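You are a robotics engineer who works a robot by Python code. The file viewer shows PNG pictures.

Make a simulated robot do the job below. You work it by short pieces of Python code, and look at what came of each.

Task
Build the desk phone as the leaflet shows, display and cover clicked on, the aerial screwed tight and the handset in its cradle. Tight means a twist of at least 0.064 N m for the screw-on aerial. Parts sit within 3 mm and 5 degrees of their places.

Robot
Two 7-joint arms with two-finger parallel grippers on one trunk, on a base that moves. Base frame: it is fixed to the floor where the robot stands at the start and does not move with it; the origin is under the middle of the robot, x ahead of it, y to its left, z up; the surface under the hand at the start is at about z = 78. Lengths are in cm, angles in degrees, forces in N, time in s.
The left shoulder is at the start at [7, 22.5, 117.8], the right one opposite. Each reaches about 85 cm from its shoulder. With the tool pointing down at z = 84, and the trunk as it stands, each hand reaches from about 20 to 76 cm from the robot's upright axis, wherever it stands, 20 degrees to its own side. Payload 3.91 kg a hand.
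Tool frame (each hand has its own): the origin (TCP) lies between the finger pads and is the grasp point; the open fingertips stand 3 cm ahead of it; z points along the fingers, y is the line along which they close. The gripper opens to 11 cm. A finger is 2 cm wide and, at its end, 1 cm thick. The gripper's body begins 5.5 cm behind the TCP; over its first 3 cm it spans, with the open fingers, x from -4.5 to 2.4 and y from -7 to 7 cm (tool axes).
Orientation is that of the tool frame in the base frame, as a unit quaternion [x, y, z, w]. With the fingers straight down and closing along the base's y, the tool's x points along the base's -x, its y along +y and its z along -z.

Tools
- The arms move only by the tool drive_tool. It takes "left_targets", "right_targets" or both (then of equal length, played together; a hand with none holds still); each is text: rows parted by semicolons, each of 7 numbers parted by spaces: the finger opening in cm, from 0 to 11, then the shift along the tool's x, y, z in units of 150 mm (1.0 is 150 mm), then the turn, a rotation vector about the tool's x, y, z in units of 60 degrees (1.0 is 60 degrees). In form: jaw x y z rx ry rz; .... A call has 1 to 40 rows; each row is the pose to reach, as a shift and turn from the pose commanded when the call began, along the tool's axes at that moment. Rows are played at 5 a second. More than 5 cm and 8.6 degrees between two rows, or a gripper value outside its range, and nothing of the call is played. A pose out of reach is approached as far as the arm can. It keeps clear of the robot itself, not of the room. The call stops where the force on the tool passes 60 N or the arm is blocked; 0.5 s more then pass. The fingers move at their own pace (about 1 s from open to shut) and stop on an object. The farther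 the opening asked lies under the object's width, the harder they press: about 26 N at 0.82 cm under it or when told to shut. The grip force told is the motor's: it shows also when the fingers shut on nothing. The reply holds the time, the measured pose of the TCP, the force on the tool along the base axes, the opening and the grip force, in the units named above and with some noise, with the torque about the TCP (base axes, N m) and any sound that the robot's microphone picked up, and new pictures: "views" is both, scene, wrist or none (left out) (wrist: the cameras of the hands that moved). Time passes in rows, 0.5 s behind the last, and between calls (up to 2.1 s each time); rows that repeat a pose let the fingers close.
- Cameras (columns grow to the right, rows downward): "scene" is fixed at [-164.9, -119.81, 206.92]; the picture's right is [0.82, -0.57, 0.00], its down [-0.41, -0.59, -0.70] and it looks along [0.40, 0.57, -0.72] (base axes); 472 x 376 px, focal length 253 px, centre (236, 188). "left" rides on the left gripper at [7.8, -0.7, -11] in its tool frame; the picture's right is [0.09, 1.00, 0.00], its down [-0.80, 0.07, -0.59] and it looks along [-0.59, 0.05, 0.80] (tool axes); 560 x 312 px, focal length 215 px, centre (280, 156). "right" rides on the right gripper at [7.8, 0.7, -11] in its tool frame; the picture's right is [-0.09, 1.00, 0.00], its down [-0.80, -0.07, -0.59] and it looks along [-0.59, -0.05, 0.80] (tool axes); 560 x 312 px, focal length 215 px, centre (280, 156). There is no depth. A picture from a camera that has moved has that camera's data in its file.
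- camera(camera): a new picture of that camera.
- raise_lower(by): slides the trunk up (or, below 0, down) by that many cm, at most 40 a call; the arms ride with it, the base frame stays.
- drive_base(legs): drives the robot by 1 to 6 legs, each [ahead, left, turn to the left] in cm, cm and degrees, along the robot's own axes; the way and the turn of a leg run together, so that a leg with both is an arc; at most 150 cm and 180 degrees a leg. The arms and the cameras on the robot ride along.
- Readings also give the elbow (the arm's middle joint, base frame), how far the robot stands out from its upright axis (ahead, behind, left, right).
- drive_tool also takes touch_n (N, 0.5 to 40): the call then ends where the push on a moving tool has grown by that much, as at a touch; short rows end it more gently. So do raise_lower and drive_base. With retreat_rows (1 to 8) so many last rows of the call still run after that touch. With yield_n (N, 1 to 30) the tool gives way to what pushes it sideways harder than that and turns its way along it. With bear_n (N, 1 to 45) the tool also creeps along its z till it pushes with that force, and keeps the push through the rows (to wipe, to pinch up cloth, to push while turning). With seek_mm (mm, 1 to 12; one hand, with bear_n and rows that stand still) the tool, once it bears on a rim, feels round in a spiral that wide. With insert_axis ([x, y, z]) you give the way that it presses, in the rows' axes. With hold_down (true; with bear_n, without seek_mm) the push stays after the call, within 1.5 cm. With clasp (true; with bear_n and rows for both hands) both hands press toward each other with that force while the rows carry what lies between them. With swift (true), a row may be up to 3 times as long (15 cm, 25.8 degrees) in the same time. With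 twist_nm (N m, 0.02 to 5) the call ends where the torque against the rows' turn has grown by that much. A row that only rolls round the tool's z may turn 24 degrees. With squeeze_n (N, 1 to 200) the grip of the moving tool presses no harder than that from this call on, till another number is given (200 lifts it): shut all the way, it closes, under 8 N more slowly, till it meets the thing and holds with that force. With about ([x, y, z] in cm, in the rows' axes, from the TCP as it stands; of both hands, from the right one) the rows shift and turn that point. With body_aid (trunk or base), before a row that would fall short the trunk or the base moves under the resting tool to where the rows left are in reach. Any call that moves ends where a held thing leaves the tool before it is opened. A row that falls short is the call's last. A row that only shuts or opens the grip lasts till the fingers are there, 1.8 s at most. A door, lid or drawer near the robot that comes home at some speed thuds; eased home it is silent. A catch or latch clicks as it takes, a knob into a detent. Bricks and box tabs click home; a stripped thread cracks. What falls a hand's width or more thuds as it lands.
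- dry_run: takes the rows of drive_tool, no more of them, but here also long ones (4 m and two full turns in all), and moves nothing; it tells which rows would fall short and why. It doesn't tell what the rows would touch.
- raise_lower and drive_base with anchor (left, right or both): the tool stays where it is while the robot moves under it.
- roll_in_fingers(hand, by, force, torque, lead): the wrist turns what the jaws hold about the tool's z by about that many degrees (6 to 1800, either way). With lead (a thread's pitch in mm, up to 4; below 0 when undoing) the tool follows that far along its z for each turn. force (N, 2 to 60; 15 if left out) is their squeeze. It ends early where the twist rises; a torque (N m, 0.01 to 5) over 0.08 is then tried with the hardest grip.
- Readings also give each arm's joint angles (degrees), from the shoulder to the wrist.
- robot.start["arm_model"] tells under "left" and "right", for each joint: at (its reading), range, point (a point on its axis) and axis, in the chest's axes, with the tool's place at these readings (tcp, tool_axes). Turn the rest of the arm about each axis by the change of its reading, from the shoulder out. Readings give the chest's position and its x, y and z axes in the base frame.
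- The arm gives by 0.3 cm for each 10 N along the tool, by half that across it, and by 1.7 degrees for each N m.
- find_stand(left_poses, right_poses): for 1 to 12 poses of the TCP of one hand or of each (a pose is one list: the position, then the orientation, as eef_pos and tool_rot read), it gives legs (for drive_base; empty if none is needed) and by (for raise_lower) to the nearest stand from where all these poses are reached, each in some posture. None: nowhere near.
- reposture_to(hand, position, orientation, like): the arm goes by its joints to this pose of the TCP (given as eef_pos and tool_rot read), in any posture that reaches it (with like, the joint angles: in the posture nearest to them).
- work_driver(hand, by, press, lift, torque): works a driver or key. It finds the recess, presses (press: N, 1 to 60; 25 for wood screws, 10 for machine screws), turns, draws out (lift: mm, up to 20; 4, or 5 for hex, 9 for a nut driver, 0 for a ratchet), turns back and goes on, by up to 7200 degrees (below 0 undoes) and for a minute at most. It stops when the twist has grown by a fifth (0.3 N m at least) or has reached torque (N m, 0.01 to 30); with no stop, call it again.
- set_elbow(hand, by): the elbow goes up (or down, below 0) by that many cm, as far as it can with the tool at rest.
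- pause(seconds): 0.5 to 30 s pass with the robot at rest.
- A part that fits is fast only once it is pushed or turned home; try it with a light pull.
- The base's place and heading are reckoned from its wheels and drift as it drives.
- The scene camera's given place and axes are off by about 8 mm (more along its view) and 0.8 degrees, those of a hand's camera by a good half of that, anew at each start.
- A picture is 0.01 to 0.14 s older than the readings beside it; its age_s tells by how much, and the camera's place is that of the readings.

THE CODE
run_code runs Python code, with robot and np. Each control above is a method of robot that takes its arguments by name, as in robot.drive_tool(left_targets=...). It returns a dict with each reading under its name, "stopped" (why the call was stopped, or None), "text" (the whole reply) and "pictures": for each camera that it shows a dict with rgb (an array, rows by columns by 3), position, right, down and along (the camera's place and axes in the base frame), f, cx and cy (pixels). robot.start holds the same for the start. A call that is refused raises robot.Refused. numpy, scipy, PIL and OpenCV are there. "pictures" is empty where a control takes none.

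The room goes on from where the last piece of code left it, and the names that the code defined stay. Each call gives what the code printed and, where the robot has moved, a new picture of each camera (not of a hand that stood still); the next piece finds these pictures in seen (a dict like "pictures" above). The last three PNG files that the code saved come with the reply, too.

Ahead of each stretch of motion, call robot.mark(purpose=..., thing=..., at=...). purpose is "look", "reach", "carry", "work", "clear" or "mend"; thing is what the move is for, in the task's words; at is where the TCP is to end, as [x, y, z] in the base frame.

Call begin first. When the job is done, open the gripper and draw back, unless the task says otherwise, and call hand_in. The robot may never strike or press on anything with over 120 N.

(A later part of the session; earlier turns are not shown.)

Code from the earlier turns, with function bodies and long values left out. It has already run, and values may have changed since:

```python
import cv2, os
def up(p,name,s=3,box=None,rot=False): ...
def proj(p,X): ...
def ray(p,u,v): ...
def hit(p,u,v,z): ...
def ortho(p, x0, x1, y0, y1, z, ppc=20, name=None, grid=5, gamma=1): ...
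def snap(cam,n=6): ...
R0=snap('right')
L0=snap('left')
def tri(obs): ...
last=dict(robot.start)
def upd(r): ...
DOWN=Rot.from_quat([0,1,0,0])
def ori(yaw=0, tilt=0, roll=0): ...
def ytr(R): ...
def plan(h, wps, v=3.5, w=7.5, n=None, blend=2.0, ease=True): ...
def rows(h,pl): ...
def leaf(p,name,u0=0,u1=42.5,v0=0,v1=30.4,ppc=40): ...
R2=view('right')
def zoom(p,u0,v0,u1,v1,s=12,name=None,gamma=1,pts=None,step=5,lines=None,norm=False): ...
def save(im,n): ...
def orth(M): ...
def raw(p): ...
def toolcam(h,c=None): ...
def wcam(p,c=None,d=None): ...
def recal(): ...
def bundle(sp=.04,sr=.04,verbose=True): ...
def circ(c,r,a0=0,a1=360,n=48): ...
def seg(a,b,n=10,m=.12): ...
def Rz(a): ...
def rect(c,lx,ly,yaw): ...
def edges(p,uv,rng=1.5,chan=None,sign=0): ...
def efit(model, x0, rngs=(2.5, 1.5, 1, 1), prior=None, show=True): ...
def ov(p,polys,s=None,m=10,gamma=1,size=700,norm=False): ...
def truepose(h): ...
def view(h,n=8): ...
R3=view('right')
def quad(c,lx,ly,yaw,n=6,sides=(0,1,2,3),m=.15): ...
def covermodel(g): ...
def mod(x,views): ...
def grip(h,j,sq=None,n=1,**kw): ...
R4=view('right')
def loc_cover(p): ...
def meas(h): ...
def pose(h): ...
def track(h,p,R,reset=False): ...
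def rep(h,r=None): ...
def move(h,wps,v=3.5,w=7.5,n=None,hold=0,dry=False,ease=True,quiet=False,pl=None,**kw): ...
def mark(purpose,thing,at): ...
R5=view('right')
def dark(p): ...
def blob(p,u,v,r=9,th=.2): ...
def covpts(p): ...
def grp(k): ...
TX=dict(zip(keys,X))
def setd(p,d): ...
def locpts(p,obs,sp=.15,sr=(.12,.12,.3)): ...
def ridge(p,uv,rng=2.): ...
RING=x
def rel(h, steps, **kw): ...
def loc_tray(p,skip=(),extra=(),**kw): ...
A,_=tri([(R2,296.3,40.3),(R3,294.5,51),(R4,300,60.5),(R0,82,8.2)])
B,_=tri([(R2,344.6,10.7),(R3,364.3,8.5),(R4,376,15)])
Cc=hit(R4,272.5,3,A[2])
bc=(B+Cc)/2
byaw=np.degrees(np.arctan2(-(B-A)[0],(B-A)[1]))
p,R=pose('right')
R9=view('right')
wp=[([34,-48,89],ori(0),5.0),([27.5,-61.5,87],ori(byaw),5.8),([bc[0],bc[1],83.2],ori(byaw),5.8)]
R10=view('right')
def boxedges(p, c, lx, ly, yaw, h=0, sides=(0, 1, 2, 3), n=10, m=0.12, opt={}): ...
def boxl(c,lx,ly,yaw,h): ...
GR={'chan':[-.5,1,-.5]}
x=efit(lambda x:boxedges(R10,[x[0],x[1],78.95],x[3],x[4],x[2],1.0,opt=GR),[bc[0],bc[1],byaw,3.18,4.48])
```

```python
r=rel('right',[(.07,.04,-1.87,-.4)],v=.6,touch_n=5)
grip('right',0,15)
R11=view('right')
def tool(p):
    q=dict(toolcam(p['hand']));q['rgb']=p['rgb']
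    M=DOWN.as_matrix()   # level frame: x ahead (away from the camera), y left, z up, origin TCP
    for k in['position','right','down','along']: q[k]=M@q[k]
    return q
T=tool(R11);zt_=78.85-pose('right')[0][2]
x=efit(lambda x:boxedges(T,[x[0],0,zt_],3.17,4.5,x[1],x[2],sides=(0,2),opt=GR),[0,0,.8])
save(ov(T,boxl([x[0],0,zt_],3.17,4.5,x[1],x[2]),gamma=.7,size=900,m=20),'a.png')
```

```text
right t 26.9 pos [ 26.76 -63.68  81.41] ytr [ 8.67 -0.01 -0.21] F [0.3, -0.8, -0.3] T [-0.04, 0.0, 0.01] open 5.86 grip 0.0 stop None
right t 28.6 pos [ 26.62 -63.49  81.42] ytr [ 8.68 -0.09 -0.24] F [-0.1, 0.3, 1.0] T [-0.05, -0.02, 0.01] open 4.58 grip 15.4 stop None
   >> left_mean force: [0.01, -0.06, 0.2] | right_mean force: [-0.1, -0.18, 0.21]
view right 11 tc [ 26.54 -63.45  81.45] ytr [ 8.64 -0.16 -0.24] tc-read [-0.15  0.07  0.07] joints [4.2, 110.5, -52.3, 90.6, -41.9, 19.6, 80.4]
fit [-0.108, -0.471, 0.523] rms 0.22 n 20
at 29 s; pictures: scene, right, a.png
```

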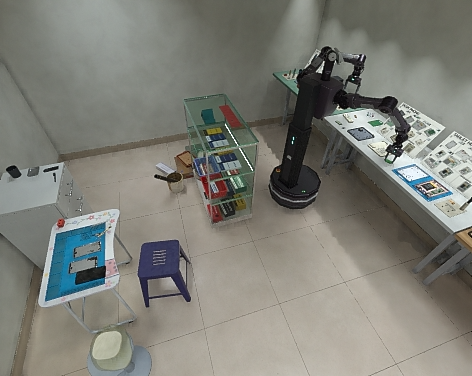

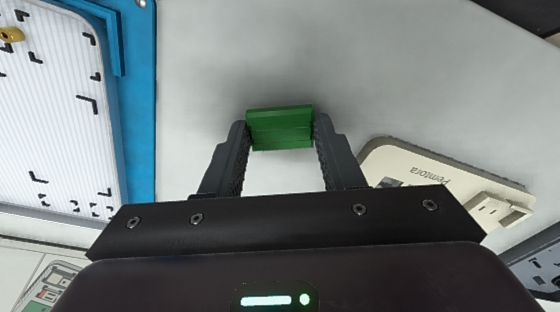

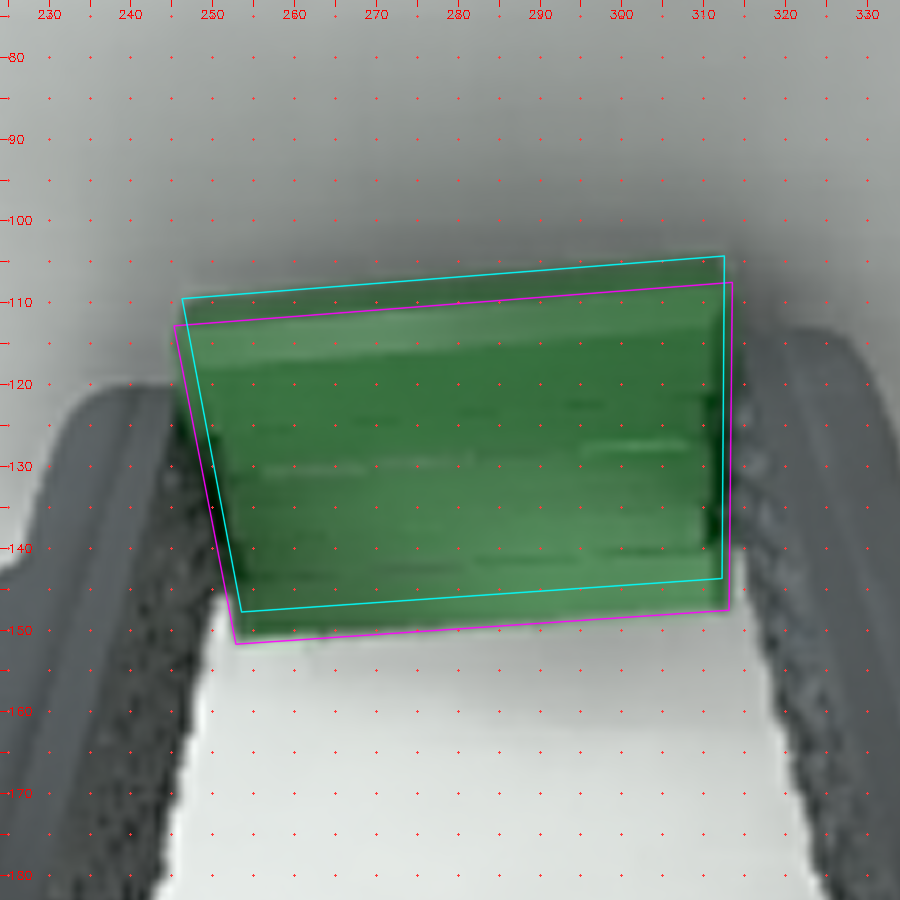

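```python
TY=np.mean([np.degrees(np.arctan2(-(TX[b]-TX[a])[0],(TX[b]-TX[a])[1])) for a,b in[('g1','g2'),('g3','g4'),('m1','m2'),('m3','m4'),('b3','b4'),('postFR','postFL')]]);print('tray yaw',TY)
BP=(TX['b1']+TX['b4'])/2;print(BP)
p,R=pose('right')
wp=[(p+[0,0,2],None,None),([28.5,-58,87],ori(18),None),([38,-26,87],ori(66),None),([BP[0],BP[1],84.5],ori(TY+90.3),None),([BP[0],BP[1],83.0],None,None)]
move('right',wp,dry=True)
mark('carry','battery pack',[BP[0],BP[1],81.6])
r=move('right',wp)
R12=view('right');loc_tray(R12)
T=tool(R12)
x=efit(lambda x:boxedges(T,[x[0],0,-2.88],x[2],4.6,x[1],.53,sides=(0,2),opt=GR),[0,0,3.2])
def held(p,pts): return p['tt']+(p['Rt']*DOWN.inv()).apply(pts)
print(held(R12,[x[0],0,-3.41]))
save(ov(R12,[held(R12,rect([x[0],0,-3.41],x[2],4.6,x[1])),(rect([BP[0],BP[1],78.55],4.76,3.38,TY),1)],gamma=.6,size=1000,m=25),'a.png')
```

```text
tray yaw -15.99198427863726
[ 39.47 -20.36  78.35]
16 every row is in reach
right t 32.2 pos [ 39.38 -20.21  83.14] ytr [74.18  0.04 -0.04] F [0.4, -0.1, -0.8] T [0.0, 0.02, 0.03] open 4.58 grip 15.2 stop None
view right 12 tc [ 39.38 -20.27  83.19] ytr [74.15  0.08 -0.08] tc-read [ 0.   -0.11  0.1 ] joints [-61.1, 143.1, 35.9, 120.3, -48.5, 3.3, 89.4]
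loc n 6 d [-0.07  0.01 -0.17  0.01 -0.01  0.19] rms px 0.2 tt [ 39.31 -20.25  83.02] [74.34  0.09 -0.08]
loc n 6 d [-0.07  0.01 -0.17  0.01 -0.01  0.19] rms px 0.19 tt [ 39.31 -20.25  83.02] [74.34  0.09 -0.08]
['m2', 'm4', 'g2', 'g4', 'b1', 'b3']
fit [0.094, 0.235, 3.31] rms 0.2 n 20
[ 39.34 -20.16  79.61]
at 32 s; pictures: scene, right, a.png
```

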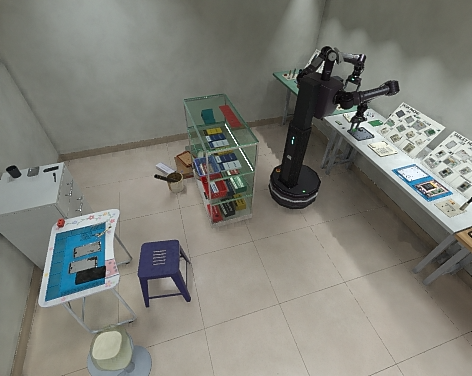

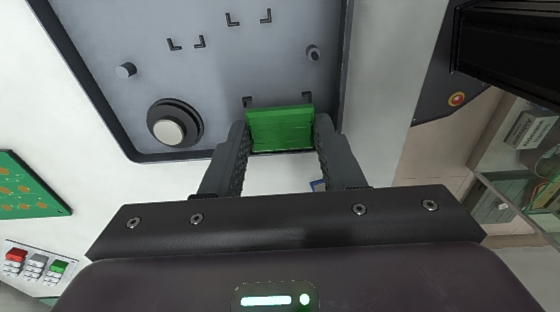

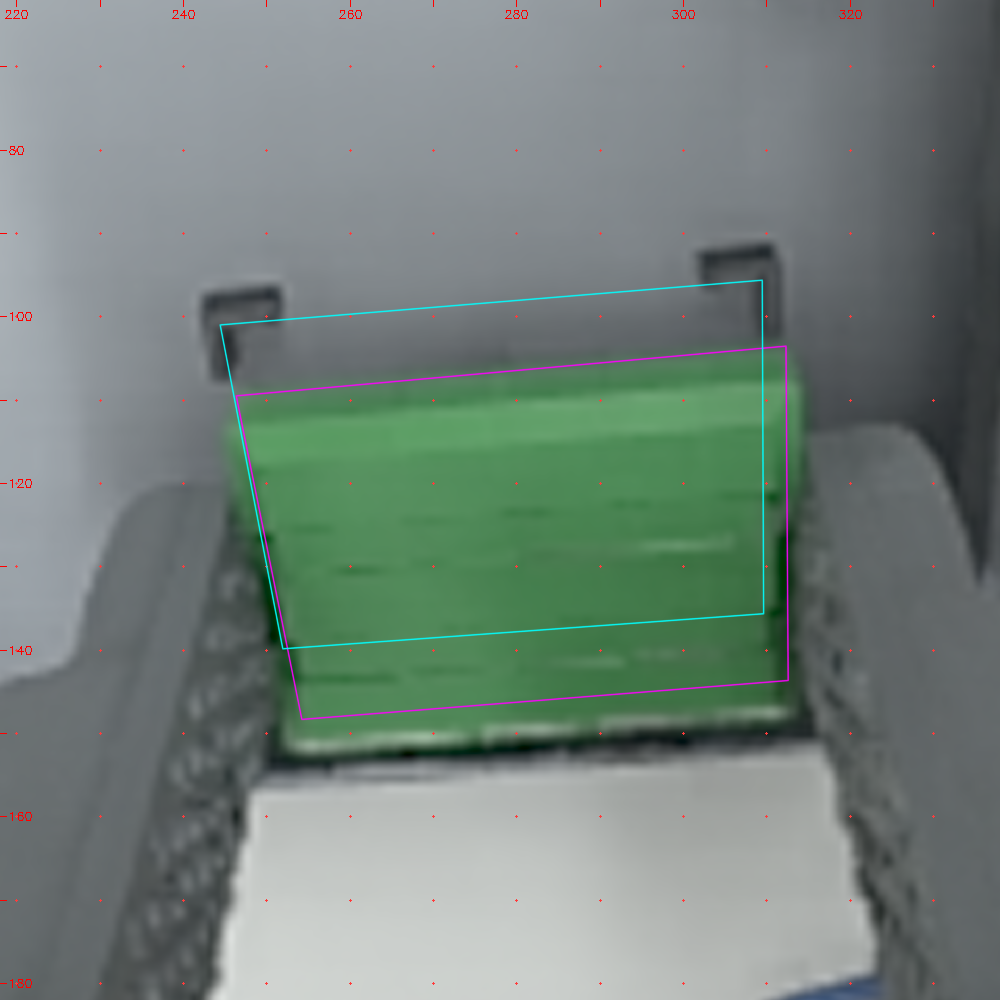

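```python
def err(p,off,tgt,yaw,offyaw=0):
    c=held(p,off);e=np.array(tgt[:2])-c[:2];dy=(yaw-offyaw-ytr(p['Rt'])[0]+180)%360-180
    print('err',e,'dyaw',round(dy,2),'bottom z',round(c[2],2));return e,dy,c[2]
off=[.04,0,-3.41]
e,dy,zb=err(R12,off,BP,TY+90)
r=rel('right',[(*e,78.8-zb,dy)],v=.4)
P=view('right');loc_tray(P,skip='b');e,dy,zb=err(P,off,BP,TY+90)
save(ov(P,[held(P,rect(off,3.2,4.6,0)),(rect([BP[0],BP[1],78.55],4.76,3.38,TY),1)],gamma=.6,size=1000,m=25),'a.png')
```

```text
err [ 0.14 -0.14] dyaw -0.33 bottom z 79.61
right t 33.2 pos [ 39.61 -20.45  82.27] ytr [74.06  0.07  0.07] F [0.6, 0.1, 0.3] T [0.0, -0.01, 0.01] open 4.58 grip 15.3 stop None
view right 13 tc [ 39.55 -20.46  82.29] ytr [73.96  0.07  0.05] tc-read [-0.12 -0.03  0.04] joints [-62.2, 143.3, 35.3, 119.1, -47.6, 2.9, 88.6]
loc n 4 d [ 0.01 -0.06 -0.04  0.   -0.01  0.28] rms px 0.19 tt [ 39.56 -20.52  82.25] [74.24  0.07  0.04]
loc n 4 d [ 0.01 -0.06 -0.04  0.   -0.01  0.27] rms px 0.18 tt [ 39.56 -20.52  82.25] [74.23  0.07  0.04]
['m2', 'm4', 'g2', 'g4']
err [-0.1   0.12] dyaw -0.22 bottom z 78.84
at 33 s; pictures: scene, right, a.png
```

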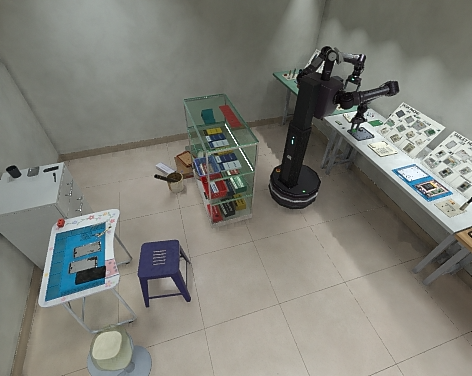

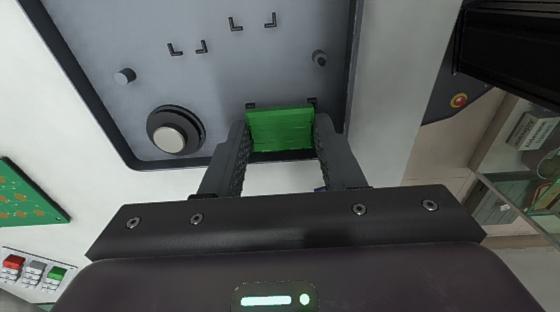

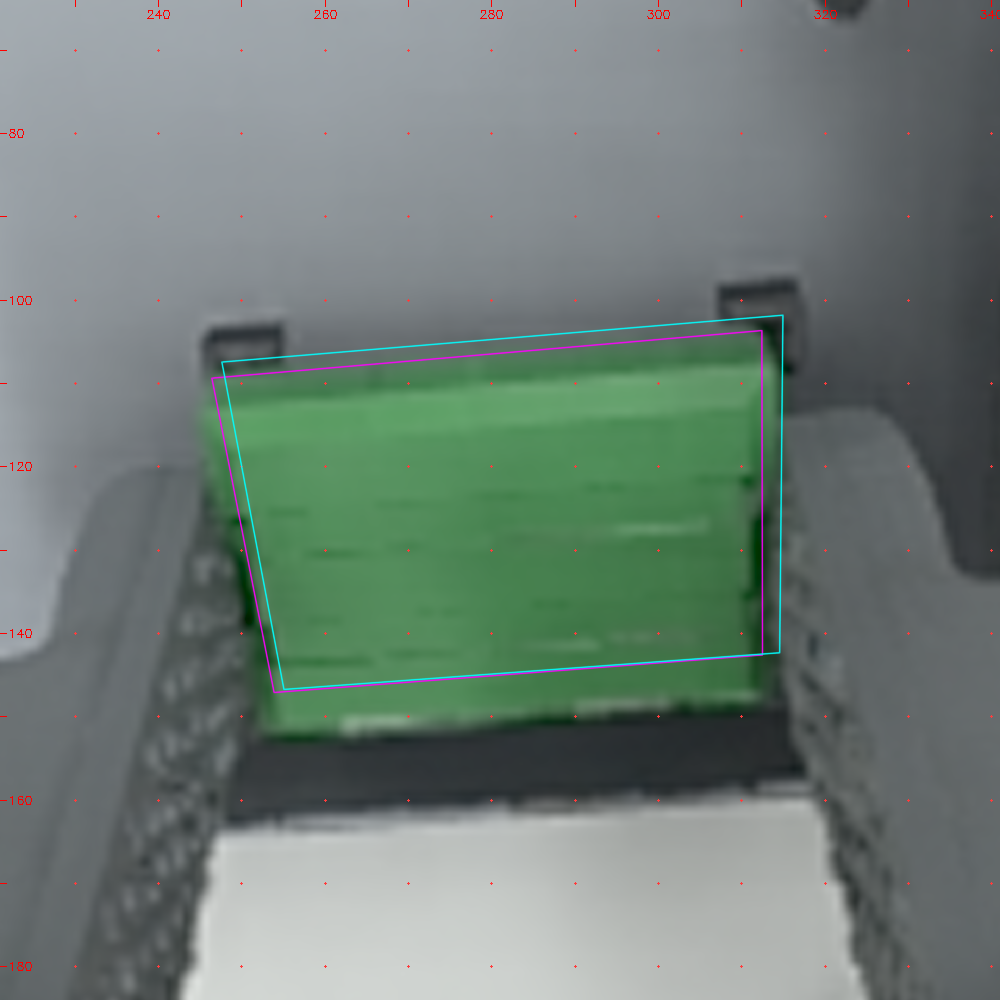

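```python
r=rel('right',[(-.08,.09,-.1,-.15),(-.08,.09,-.9,-.15)],v=.18,touch_n=4)
P=view('right');loc_tray(P,skip='b');e,dy,zb=err(P,off,BP,TY+90)
save(ov(P,[(rect([BP[0],BP[1],78.55],4.76,3.38,TY),1)],gamma=.6,size=1000,m=25),'a.png')
```

```text
right t 34.9 pos [ 39.52 -20.4   81.88] ytr [74.14  0.04  0.12] F [0.6, -0.6, -1.6] T [-0.03, -0.01, -0.02] open 4.58 grip 15.5 stop stopped in row 6 (right hand): the force on the tool changed by as much as was asked; the commanded pose now lies on the row's line, as far along as the tool got
   >> stopped in row 6 (right hand): the force on the tool changed by as much as was asked; the commanded pose now lies on the row's line, as far along as the tool got
view right 14 tc [ 39.51 -20.48  81.82] ytr [74.13  0.01  0.16] tc-read [-0.03 -0.16 -0.12] joints [-62.9, 143.5, 35.2, 118.8, -47.2, 2.4, 88.6]
loc n 4 d [-0.02  0.07 -0.01  0.   -0.01  0.11] rms px 0.21 tt [ 39.49 -20.41  81.81] [74.24  0.02  0.15]
loc n 4 d [-0.02  0.07 -0.01  0.   -0.01  0.11] rms px 0.22 tt [ 39.49 -20.41  81.81] [74.25  0.02  0.15]
['m2', 'm4', 'g2', 'g4']
err [-0.02  0.01] dyaw -0.24 bottom z 78.4
at 35 s; pictures: scene, right, a.png
```

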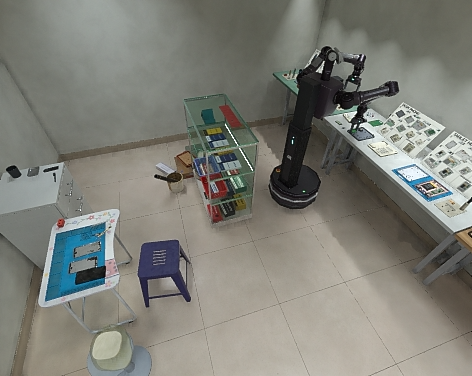

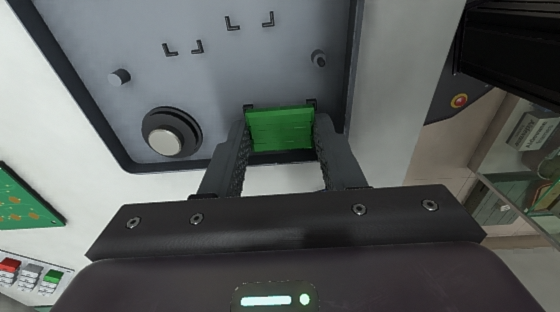

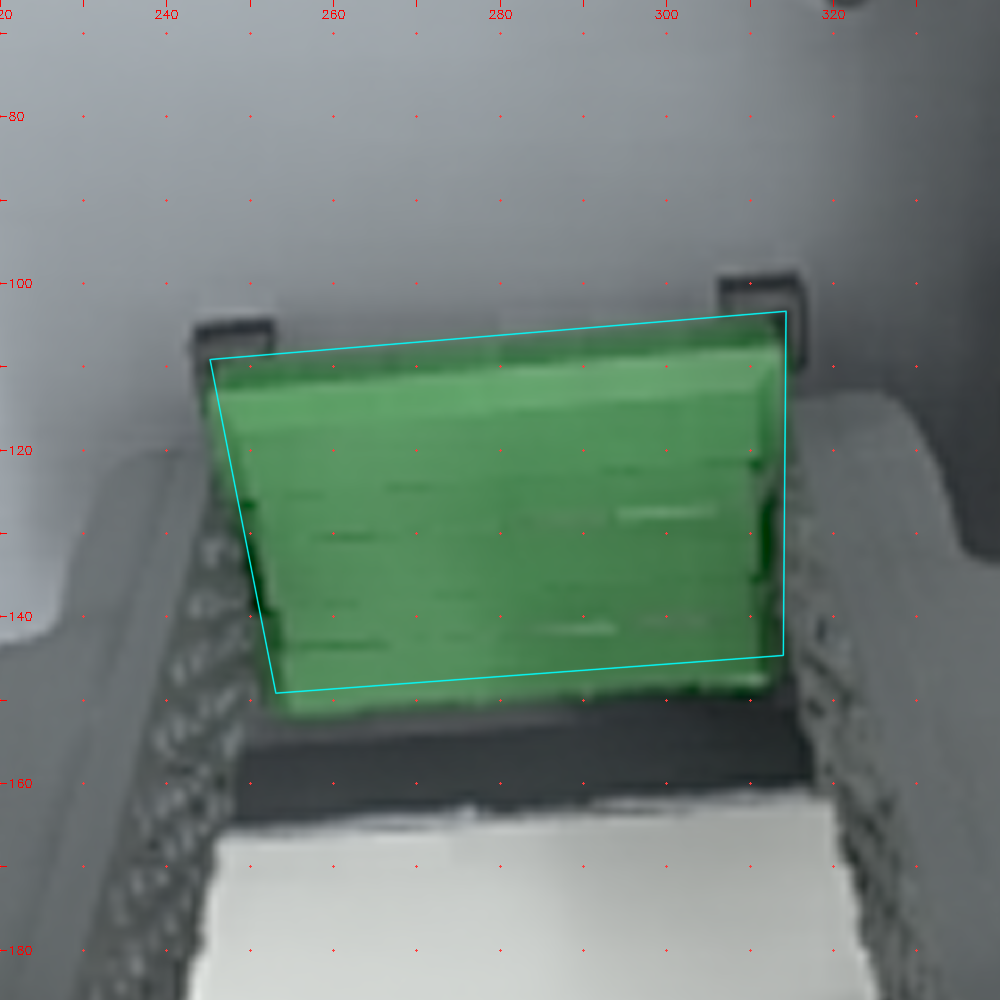

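```python
mark('clear','battery pack',[39,-30,92])
r=rel('right',[(0,0,-.13),(0,0,-.13,0,5.3)],pl=[(pose('right')[0]-[0,0,.13],pose('right')[1],5.3)],hold=1)
p,R=pose('right')
r=move('right',[(p+[0,0,2.2],None,None),([39,-29,92],ori(50),5.3)],v=3)
P=view('right');loc_tray(P,skip='b')
x=efit(lambda x:boxedges(P,[x[0],x[1],78.7],4.6,3.2,x[2],.1,opt=GR,m=.25),[BP[0],BP[1],TY])
save(ov(P,[rect([x[0],x[1],78.7],4.6,3.2,x[2])],gamma=.6,size=700,m=15),'a.png')
up(P,'b.png',3,rot=True);R15=P
S1=snap('scene',6);zoom(S1,255,100,400,220,9,'c.png',gamma=.7)
```

```text
right t 35.7 pos [ 39.58 -20.43  81.62] ytr [74.14  0.09  0.21] F [0.5, 0.1, 0.4] T [0.0, -0.02, 0.02] open 5.24 grip 0.0 stop None
right t 37.4 pos [ 38.89 -28.99  92.06] ytr [49.99  0.13  0.22] F [0.3, -0.3, -0.2] T [0.03, 0.03, 0.03] open 5.24 grip 0.0 stop None
view right 15 tc [ 38.89 -29.03  92.  ] ytr [49.93  0.16  0.24] tc-read [ 0.   -0.08 -0.13] joints [-38.4, 123.9, 29.0, 125.2, -63.1, 13.1, 97.6]
loc n 8 d [-0.11  0.    0.06 -0.    0.02 -0.02] rms px 0.1 tt [ 38.78 -29.03  92.05] [49.91  0.15  0.25]
loc n 8 d [-0.11  0.    0.05 -0.    0.02 -0.02] rms px 0.09 tt [ 38.78 -29.03  92.05] [49.91  0.15  0.25]
['m1', 'm2', 'm3', 'm4', 'g1', 'g2', 'g3', 'g4']
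fit [39.488, -20.307, -14.578] rms 0.44 n 25
at 37 s; pictures: scene, right, a.png, b.png, c.png
```

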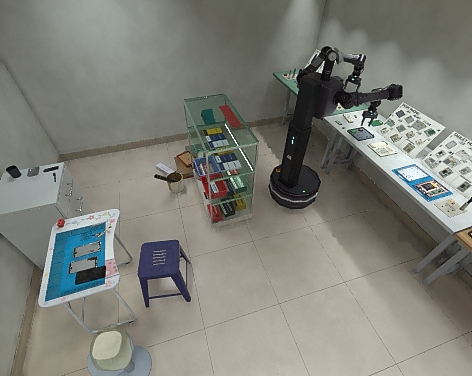

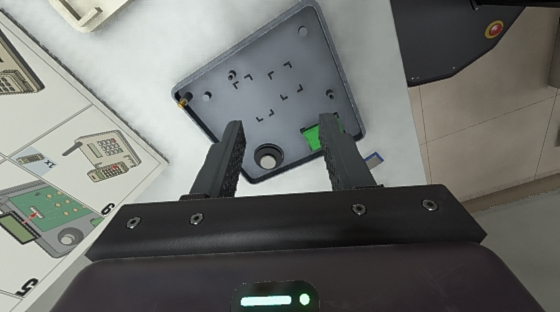

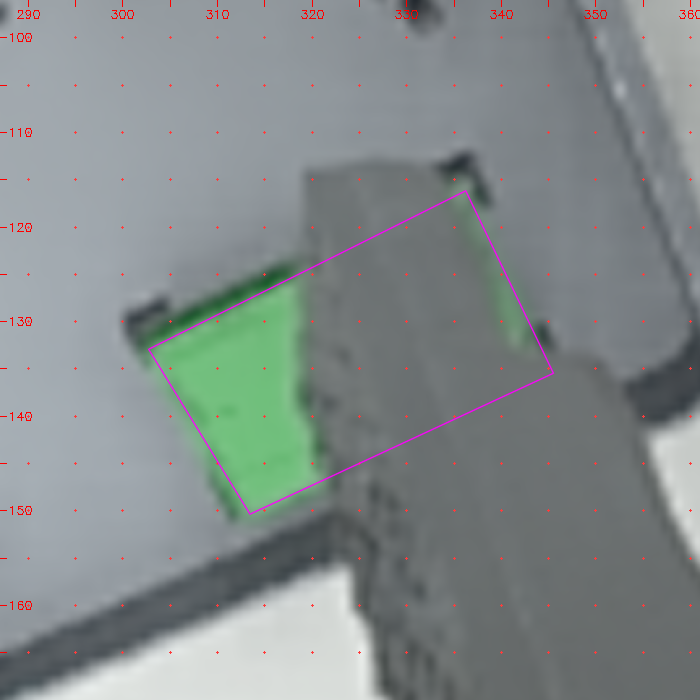

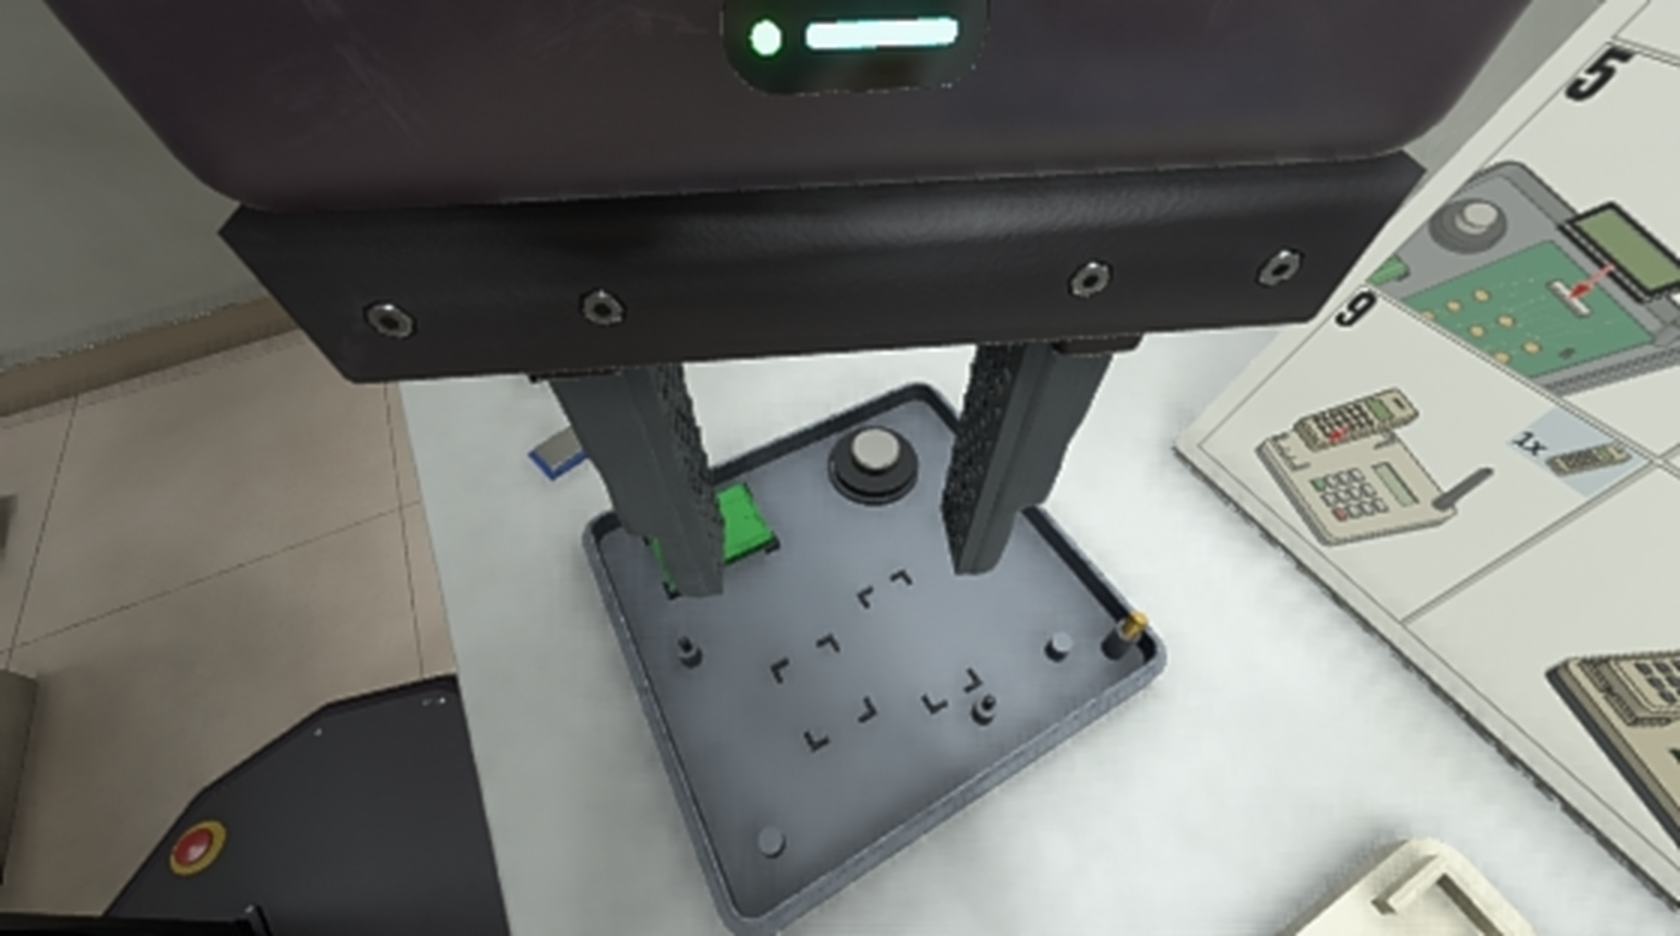

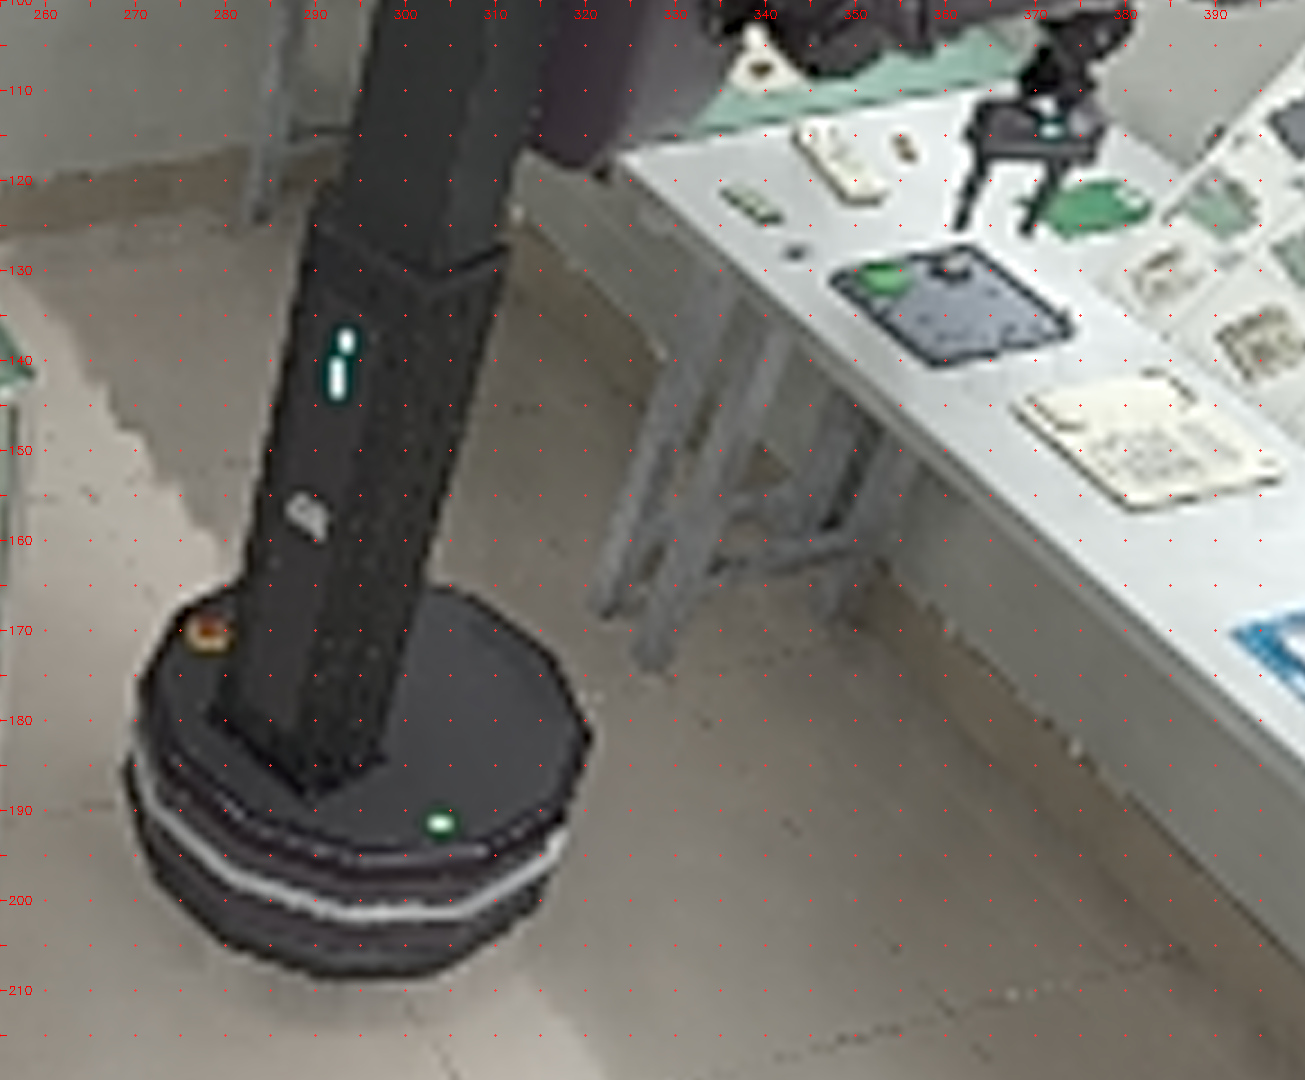

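```python
print('legs',hit(S1,327,174,0),hit(S1,322,168,0),'base bottom',hit(S1,296,209,2),proj(S1,[0,0,20]),'table corner',hit(S1,323,117.5,78))
print('tcp in scene',proj(S1,pose('right')[0]-[0,0,3]), 'stud',proj(S1,TX['stud']))
print('edge',hit(R15,560-400/3,312-385/3,78),hit(R15,560-510/3,312-930/3,78))
for z in(78,80,83,86,89): print('aerial top',z,hit(S1,391.2,114,z),hit(S1,387.5,118.5,z))
AM=robot.start['arm_model']
def fk(h,q):
    m=AM[h];R=np.eye(3);t=np.zeros(3);pts=[]
    for i in range(7):
        a=np.array(m['axis'][i]);a=a/np.linalg.norm(a);c=np.array(m['point'][i]);pts.append(R@c+t)
        Ri=cv2.Rodrigues(a*np.radians(q[i]-m['at'][i]))[0]
        t=R@(c-Ri@c)+t;R=R@Ri
    return R@np.array(m['tcp'])+t,R@np.array(m['tool_axes']).T,pts
p,Rm,pts=fk('right',last['right_joint angles']);print(np.array(last['chest axes']).T@p+last['chest position'],last['right_eef_pos'])
ortho(L0,45,90,-35,10,78.3,28,'a.png')
ortho(R0,32,46,-16,4,78.3,60,'b.png',grid=1)
def PS(x,y,z,yaw): return [x,y,z]+[float(a) for a in ori(yaw).as_quat()]
print(robot.find_stand(right_poses=[PS(70,-24,81.2,-16),PS(82,-25,86,0),PS(41,-29,82,-16),PS(38,-53,82,74),PS(47.5,-35.4,88,0),PS(80,-11,81.2,28),PS(65,-4,81,45),PS(37.6,-11,81,0),PS(41,-2.3,81,76),PS(55,-3,82,60)]))
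print(robot.find_stand(right_poses=[PS(70,-24,81.2,-16),PS(82,-25,86,0),PS(41,-29,82,-16),PS(38,-53,82,74),PS(47.5,-35.4,88,0)],left_poses=[PS(80,-11,81.2,28),PS(65,-4,81,-135),PS(37.6,-11,81,0),PS(41,-2.3,81,-104),PS(55,-3,82,-120),PS(41,-29,82,-16),PS(45,-30,82,-106)]))
```

```text
legs [54.1   2.02  0.  ] [57.55 12.95 -0.  ] base bottom [-16.6  -17.09   2.  ] [298.78 180.94] table corner [31.65 13.3  78.  ]
tcp in scene [369.76 124.48] stud [378.56 132.67]
edge [33.93 -1.03 78.  ] [ 26.4  -26.81  78.  ]
aerial top 78 [ 92.3  -20.98  78.  ] [ 81.49 -23.82  78.  ]
aerial top 80 [ 88.31 -22.51  80.  ] [ 77.67 -25.31  80.  ]
aerial top 83 [ 82.33 -24.81  83.  ] [ 71.94 -27.54  83.  ]
aerial top 86 [ 76.34 -27.11  86.  ] [ 66.2  -29.77  86.  ]
aerial top 89 [ 70.36 -29.41  89.  ] [ 60.47 -32.01  89.  ]
[ 38.51 -28.79  92.21] [38.89, -28.95, 92.13]
{'stopped': None, 'text': 'legs: [[30.0, 0.0, 0.0]]\nby: 10.0', 'legs': [[30.0, 0.0, 0.0]], 'by': 10.0, 'pictures': {}}
{'stopped': None, 'text': 'legs: [[22.5, -15.0, 0.0]]\nby: 10.0', 'legs': [[22.5, -15.0, 0.0]], 'by': 10.0, 'pictures': {}}
at 37 s; pictures: scene, a.png, b.png
```

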